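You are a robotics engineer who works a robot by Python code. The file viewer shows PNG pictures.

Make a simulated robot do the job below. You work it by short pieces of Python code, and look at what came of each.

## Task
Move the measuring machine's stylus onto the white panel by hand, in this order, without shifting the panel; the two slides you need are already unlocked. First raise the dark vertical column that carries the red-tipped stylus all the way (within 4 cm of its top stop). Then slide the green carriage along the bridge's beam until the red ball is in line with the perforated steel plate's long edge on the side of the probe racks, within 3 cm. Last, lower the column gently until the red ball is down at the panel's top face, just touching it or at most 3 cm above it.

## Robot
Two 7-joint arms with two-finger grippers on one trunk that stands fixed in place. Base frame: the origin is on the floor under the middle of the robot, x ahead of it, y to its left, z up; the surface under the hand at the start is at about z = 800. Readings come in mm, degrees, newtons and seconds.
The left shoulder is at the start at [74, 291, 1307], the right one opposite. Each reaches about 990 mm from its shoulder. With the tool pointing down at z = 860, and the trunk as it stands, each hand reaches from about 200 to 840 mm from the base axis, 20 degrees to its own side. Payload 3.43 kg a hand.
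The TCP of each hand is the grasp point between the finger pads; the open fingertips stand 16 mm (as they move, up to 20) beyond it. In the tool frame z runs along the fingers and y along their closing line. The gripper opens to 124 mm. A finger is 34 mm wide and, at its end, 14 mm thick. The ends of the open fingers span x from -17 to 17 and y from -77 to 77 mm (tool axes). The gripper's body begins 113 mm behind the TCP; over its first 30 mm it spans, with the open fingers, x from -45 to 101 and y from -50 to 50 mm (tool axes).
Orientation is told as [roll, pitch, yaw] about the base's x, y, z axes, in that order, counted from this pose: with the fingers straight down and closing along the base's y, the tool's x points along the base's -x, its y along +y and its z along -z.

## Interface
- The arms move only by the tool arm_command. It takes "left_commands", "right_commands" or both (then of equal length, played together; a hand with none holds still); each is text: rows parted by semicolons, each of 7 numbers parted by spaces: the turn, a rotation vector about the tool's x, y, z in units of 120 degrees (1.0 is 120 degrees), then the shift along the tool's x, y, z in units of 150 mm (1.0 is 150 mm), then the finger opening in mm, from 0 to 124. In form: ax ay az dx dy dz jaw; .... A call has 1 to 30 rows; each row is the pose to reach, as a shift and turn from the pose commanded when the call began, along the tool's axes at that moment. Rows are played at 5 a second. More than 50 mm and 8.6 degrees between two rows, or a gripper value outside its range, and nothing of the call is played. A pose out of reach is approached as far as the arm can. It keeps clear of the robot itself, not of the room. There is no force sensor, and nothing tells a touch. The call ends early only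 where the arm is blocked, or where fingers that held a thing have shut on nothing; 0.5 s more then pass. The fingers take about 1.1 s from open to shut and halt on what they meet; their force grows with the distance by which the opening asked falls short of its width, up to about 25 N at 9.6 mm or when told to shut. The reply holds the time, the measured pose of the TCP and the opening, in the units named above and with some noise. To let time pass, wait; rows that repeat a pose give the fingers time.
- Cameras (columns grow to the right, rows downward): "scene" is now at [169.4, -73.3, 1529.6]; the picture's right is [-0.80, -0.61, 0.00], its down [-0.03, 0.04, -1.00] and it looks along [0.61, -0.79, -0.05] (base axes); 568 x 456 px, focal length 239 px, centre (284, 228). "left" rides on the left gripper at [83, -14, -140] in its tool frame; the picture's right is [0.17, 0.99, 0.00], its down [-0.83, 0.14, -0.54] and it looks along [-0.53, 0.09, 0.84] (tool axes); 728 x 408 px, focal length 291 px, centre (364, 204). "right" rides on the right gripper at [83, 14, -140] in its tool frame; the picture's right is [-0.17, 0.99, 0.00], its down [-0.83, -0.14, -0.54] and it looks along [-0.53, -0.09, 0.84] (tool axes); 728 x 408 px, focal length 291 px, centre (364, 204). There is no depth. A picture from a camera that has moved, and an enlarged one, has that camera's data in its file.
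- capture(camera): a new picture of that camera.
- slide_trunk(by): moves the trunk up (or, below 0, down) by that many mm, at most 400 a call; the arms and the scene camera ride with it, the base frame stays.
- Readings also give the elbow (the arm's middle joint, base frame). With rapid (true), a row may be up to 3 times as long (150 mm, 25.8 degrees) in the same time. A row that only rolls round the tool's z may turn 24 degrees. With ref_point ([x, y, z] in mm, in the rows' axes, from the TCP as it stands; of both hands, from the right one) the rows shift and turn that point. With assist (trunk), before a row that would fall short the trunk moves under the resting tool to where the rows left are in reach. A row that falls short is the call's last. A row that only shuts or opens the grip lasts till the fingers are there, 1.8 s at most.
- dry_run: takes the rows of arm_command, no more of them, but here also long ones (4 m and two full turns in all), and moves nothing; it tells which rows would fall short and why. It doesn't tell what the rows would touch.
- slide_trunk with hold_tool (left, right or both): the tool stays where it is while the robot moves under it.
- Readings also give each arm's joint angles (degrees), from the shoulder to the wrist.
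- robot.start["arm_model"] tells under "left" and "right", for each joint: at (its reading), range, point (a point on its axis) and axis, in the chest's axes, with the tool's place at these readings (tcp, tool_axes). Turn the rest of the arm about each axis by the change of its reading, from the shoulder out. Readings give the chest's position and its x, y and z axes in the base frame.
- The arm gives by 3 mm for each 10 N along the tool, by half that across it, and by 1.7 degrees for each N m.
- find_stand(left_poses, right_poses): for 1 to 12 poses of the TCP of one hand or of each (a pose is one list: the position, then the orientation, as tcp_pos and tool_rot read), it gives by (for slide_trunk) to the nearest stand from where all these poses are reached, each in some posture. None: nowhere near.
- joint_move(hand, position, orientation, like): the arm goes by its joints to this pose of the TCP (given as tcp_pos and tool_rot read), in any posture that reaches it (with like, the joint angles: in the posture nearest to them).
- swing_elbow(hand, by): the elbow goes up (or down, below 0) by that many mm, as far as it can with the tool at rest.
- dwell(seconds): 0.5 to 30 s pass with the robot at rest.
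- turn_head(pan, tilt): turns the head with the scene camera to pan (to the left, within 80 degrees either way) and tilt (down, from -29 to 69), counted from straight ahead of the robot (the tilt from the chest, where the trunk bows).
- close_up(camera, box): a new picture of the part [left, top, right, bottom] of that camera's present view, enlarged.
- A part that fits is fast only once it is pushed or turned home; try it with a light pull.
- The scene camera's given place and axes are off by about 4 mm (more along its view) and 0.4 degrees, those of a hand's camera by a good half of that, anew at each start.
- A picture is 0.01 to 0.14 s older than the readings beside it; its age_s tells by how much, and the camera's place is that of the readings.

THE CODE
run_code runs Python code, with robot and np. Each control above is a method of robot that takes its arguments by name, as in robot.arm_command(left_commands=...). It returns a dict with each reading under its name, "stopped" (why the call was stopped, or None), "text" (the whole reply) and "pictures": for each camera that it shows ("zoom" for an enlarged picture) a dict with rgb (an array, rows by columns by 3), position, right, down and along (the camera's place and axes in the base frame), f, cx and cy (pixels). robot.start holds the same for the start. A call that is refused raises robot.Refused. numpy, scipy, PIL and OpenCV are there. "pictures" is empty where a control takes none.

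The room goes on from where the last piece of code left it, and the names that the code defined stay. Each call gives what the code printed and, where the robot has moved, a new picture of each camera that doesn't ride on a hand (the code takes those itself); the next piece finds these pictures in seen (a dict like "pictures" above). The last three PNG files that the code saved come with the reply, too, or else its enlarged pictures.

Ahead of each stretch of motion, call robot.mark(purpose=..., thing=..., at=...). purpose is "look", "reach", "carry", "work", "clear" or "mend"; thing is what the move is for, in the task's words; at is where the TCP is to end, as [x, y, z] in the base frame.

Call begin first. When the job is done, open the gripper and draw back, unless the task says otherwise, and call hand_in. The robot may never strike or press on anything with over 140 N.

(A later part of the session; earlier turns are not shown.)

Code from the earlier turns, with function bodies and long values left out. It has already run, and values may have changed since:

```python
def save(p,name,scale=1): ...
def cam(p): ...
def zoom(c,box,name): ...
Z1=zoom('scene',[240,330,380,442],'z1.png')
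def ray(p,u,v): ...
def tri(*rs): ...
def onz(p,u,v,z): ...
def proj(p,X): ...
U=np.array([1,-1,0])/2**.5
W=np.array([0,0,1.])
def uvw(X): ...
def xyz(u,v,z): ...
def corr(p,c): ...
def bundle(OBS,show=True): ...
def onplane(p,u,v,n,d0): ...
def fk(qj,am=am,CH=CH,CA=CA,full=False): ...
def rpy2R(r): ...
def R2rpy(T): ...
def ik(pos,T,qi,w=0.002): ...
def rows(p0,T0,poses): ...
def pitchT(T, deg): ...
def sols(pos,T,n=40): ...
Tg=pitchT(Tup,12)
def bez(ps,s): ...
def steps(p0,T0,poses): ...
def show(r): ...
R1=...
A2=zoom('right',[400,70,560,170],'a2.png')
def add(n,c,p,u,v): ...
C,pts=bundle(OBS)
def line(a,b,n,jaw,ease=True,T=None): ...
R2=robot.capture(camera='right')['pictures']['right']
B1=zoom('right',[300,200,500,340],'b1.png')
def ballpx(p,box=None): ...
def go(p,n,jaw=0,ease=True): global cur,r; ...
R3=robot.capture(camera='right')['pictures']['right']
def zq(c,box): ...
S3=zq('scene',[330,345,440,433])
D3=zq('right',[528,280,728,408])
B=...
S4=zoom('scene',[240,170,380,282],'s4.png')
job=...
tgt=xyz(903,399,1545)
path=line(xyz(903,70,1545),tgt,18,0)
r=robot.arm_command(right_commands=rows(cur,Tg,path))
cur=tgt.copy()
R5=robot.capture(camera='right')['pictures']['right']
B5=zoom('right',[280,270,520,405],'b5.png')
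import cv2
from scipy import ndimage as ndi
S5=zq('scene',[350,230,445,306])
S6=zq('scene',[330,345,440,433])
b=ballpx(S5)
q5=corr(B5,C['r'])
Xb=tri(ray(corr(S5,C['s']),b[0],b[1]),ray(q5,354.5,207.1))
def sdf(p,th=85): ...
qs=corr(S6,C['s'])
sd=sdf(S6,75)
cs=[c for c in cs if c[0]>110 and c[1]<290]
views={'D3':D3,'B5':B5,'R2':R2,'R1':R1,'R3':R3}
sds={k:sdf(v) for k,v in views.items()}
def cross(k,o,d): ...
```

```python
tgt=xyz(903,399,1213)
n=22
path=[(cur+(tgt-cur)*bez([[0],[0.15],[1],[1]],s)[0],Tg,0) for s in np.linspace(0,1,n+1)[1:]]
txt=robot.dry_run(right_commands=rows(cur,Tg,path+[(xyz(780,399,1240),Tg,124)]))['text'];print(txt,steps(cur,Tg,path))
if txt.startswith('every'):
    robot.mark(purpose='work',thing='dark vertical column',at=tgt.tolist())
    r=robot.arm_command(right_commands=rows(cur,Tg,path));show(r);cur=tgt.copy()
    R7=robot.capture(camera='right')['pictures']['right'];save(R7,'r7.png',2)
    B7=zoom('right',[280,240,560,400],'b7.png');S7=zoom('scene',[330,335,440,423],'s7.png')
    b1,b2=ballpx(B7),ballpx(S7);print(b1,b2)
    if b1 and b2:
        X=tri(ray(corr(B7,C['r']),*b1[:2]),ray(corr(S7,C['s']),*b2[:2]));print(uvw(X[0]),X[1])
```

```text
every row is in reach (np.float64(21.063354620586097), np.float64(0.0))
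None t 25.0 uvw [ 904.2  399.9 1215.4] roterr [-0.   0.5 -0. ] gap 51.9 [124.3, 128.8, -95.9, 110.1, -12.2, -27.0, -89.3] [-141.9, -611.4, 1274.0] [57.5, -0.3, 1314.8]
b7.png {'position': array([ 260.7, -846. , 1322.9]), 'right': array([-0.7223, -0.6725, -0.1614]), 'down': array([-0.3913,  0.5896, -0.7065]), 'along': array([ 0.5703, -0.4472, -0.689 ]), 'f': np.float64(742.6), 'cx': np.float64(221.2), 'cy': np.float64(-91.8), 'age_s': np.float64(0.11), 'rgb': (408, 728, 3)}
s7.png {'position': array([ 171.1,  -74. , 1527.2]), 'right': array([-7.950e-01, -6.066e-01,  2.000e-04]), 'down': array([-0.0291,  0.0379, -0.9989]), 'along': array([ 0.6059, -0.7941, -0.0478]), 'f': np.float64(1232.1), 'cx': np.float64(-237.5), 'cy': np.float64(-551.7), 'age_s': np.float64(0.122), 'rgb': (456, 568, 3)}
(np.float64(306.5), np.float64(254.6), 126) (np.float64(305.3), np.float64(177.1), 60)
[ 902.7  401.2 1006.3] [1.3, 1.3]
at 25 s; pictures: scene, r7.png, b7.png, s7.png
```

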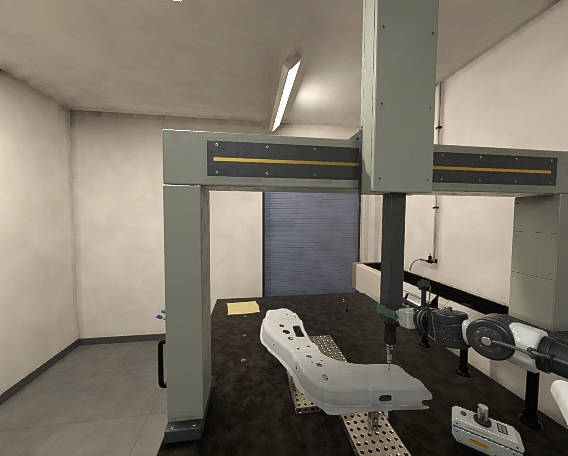

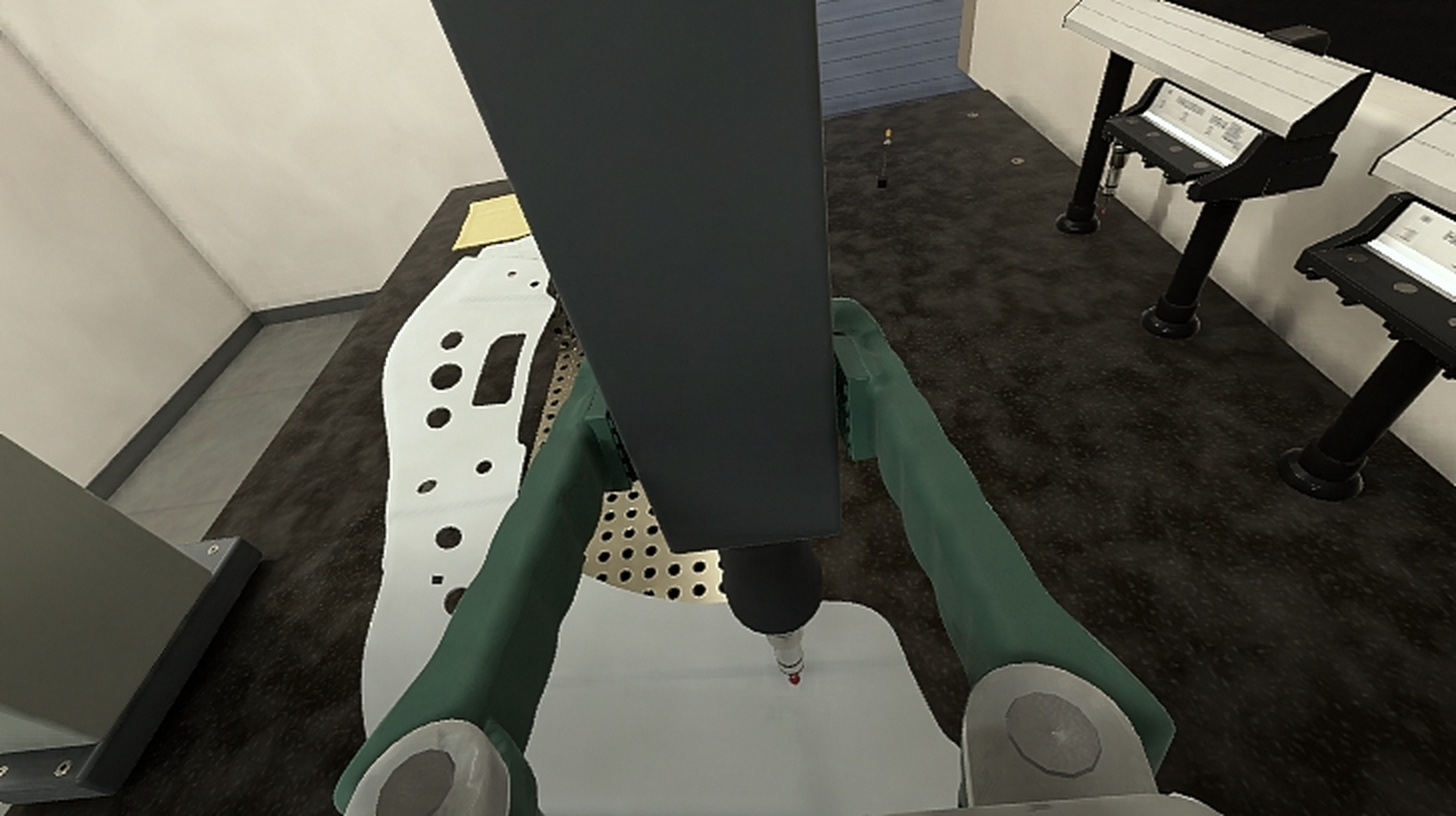

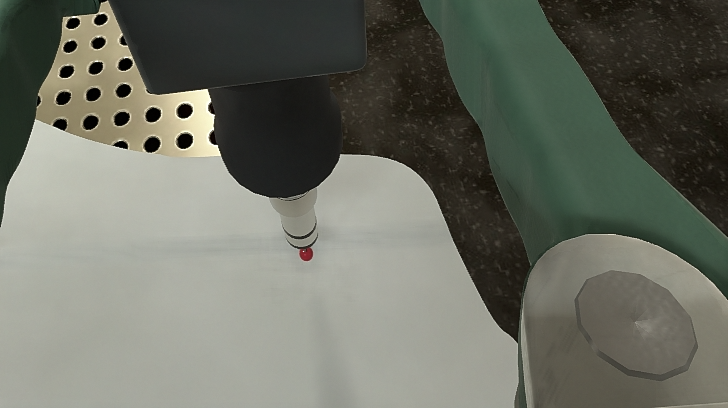

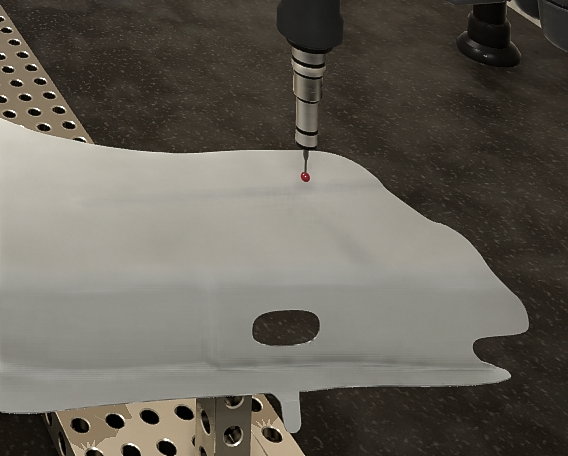

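```python
qs=corr(S7,C['s']);sd=sdf(S7,75)
cs=max(cv2.findContours((sd>0).astype('uint8'),cv2.RETR_EXTERNAL,cv2.CHAIN_APPROX_NONE)[0],key=len)[:,0]
cs=[c for c in cs if (c[0]>325 or 110<c[0]<200) and c[1]<235]
views={'B7':B7,'R3':R3};sds={k:sdf(v) for k,v in views.items()}
for c in cs[::12]:
    o,d=ray(qs,c[0]+.5,c[1]+.2);print(c,{k:cross(k,o,d) for k in views})
```

```text
[461 234] {'B7': [[922.0, 530.0, 942.0], [880.0, 496.0, 975.0]], 'R3': []}
[449 227] {'B7': [[915.0, 515.0, 954.0], [879.0, 487.0, 981.0]], 'R3': []}
[437 222] {'B7': [[874.0, 474.0, 990.0]], 'R3': []}
[425 217] {'B7': [[881.0, 471.0, 988.0]], 'R3': []}
[413 209] {'B7': [[890.0, 469.0, 988.0]], 'R3': []}
[401 200] {'B7': [[899.0, 467.0, 988.0]], 'R3': [[898.0, 466.0, 988.0]]}
[389 191] {'B7': [[908.0, 465.0, 988.0]], 'R3': [[906.0, 463.0, 990.0]]}
[379 180] {'B7': [[916.0, 463.0, 990.0]], 'R3': [[917.0, 464.0, 990.0], [914.0, 461.0, 992.0]]}
[367 170] {'B7': [[927.0, 462.0, 990.0]], 'R3': [[928.0, 462.0, 990.0]]}
[355 162] {'B7': [[935.0, 458.0, 992.0]], 'R3': [[934.0, 457.0, 992.0]]}
[343 157] {'B7': [[941.0, 453.0, 992.0]], 'R3': [[941.0, 453.0, 992.0]]}
[331 153] {'B7': [[945.0, 447.0, 992.0]], 'R3': [[946.0, 447.0, 992.0]]}
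[193 153] {'B7': [[974.0, 359.0, 982.0]], 'R3': [[959.0, 351.0, 992.0]]}
[181 153] {'B7': [[992.0, 360.0, 970.0], [974.0, 350.0, 983.0]], 'R3': [[960.0, 343.0, 992.0]]}
[169 152] {'B7': [[1006.0, 358.0, 962.0]], 'R3': [[963.0, 335.0, 992.0]]}
[157 151] {'B7': [[1018.0, 354.0, 956.0], [1002.0, 346.0, 967.0]], 'R3': [[965.0, 327.0, 992.0]]}
[145 151] {'B7': [[1016.0, 344.0, 958.0]], 'R3': [[968.0, 320.0, 990.0]]}
[133 150] {'B7': [[1015.0, 334.0, 960.0], [1001.0, 327.0, 970.0]], 'R3': [[973.0, 313.0, 989.0]]}
[121 148] {'B7': [[1014.0, 324.0, 964.0], [994.0, 314.0, 977.0]], 'R3': [[974.0, 305.0, 990.0]]}
at 25 s; pictures: none, as the robot has not moved
```

```python
for end in (xyz(745,399,1245),xyz(760,399,1245),xyz(780,399,1240)):
    path=[(cur,Tg,90)]+line(cur,end,7,124)
    txt=robot.dry_run(right_commands=rows(cur,Tg,path))['text'];print(txt)
    if txt.startswith('every'):
        robot.mark(purpose='clear',thing='dark vertical column',at=end.tolist())
        r=robot.arm_command(right_commands=rows(cur,Tg,path));show(r);cur=end.copy()
        break
R8=robot.capture(camera='right')['pictures']['right'];save(R8,'r8.png',2)
B8=zoom('right',[290,170,510,310],'b8.png');S8=zoom('scene',[330,335,440,423],'s8.png')
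b1,b2=ballpx(B8),ballpx(S8);print(b1,b2)
if b1 and b2:
    X=tri(ray(corr(B8,C['r']),*b1[:2]),ray(corr(S8,C['s']),*b2[:2]));print(uvw(X[0]),X[1])
print('slot predicted from start',proj(corr(S8,C['s']),pts['slot']))
```

```text
every row is in reach
None t 28.3 uvw [ 742.9  403.1 1246.2] roterr [-0.2  0.1  0. ] gap 123.8 [164.5, 146.8, -76.1, 133.1, -67.5, -28.6, -88.4] [-137.8, -530.2, 1086.1] [56.4, -0.1, 1316.0]
b8.png {'position': array([ 145.4, -732.9, 1354.7]), 'right': array([-0.7217, -0.673 , -0.1622]), 'down': array([-0.3942,  0.5922, -0.7028]), 'along': array([ 0.569 , -0.4433, -0.6926]), 'f': np.float64(848.7), 'cx': np.float64(259.1), 'cy': np.float64(99.1), 'age_s': np.float64(0.116), 'rgb': (408, 728, 3)}
s8.png {'position': array([ 169.4,  -73.2, 1529.4]), 'right': array([-0.795 , -0.6066,  0.    ]), 'down': array([-0.0285,  0.0373, -0.9989]), 'along': array([ 0.6059, -0.7941, -0.0469]), 'f': np.float64(1232.1), 'cx': np.float64(-237.5), 'cy': np.float64(-551.7), 'age_s': np.float64(0.128), 'rgb': (456, 568, 3)}
(np.float64(323.4), np.float64(198.6), 68) (np.float64(303.4), np.float64(180.5), 62)
[ 902.1  401.  1005.8] [1.6, 1.6]
slot predicted from start [284.2060262 330.3850682]
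at 28 s; pictures: scene, r8.png, b8.png, s8.png
```

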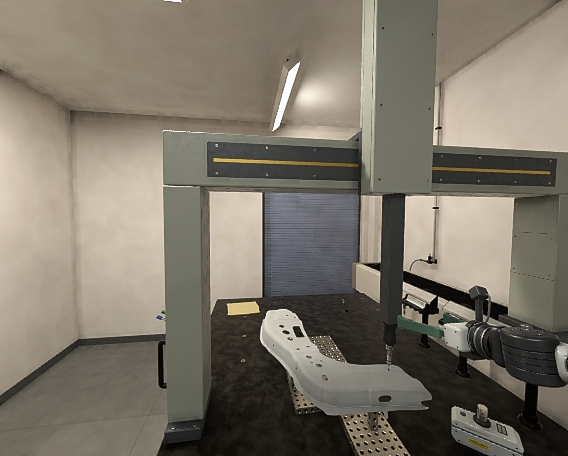

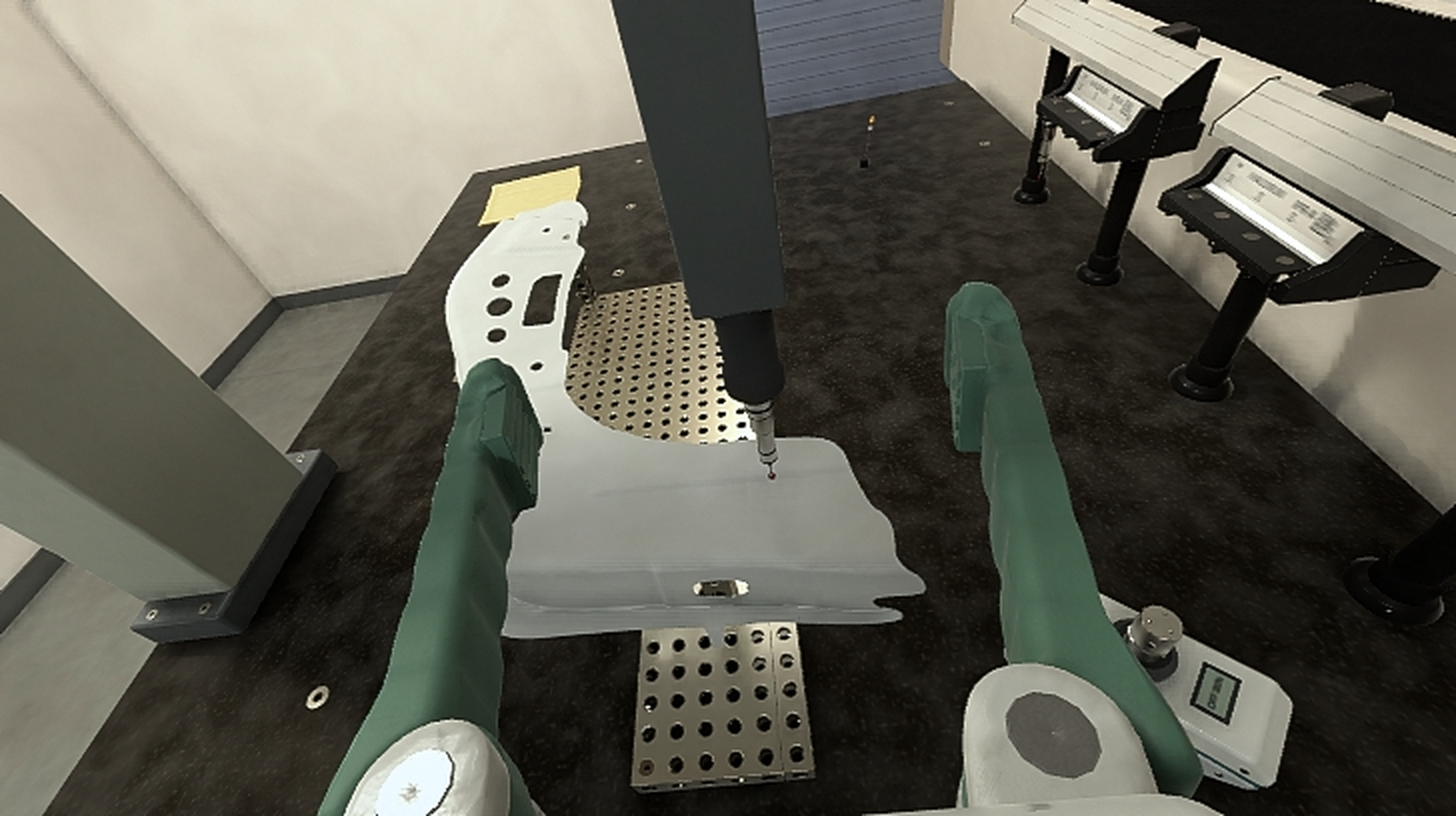

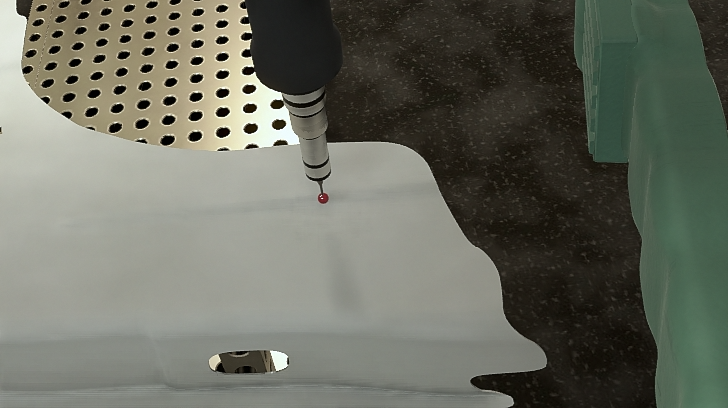

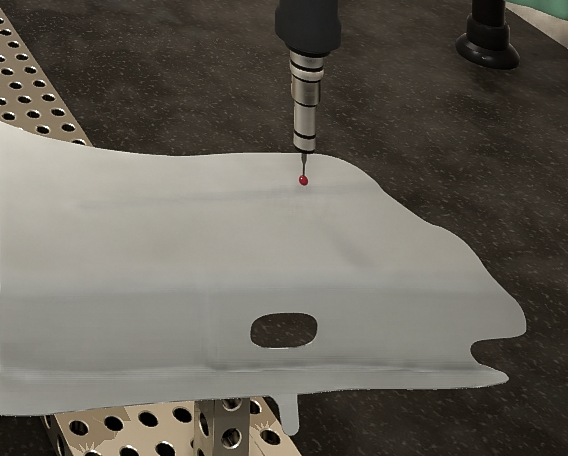

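Request:
hand_in()

```text
Handed in.
```

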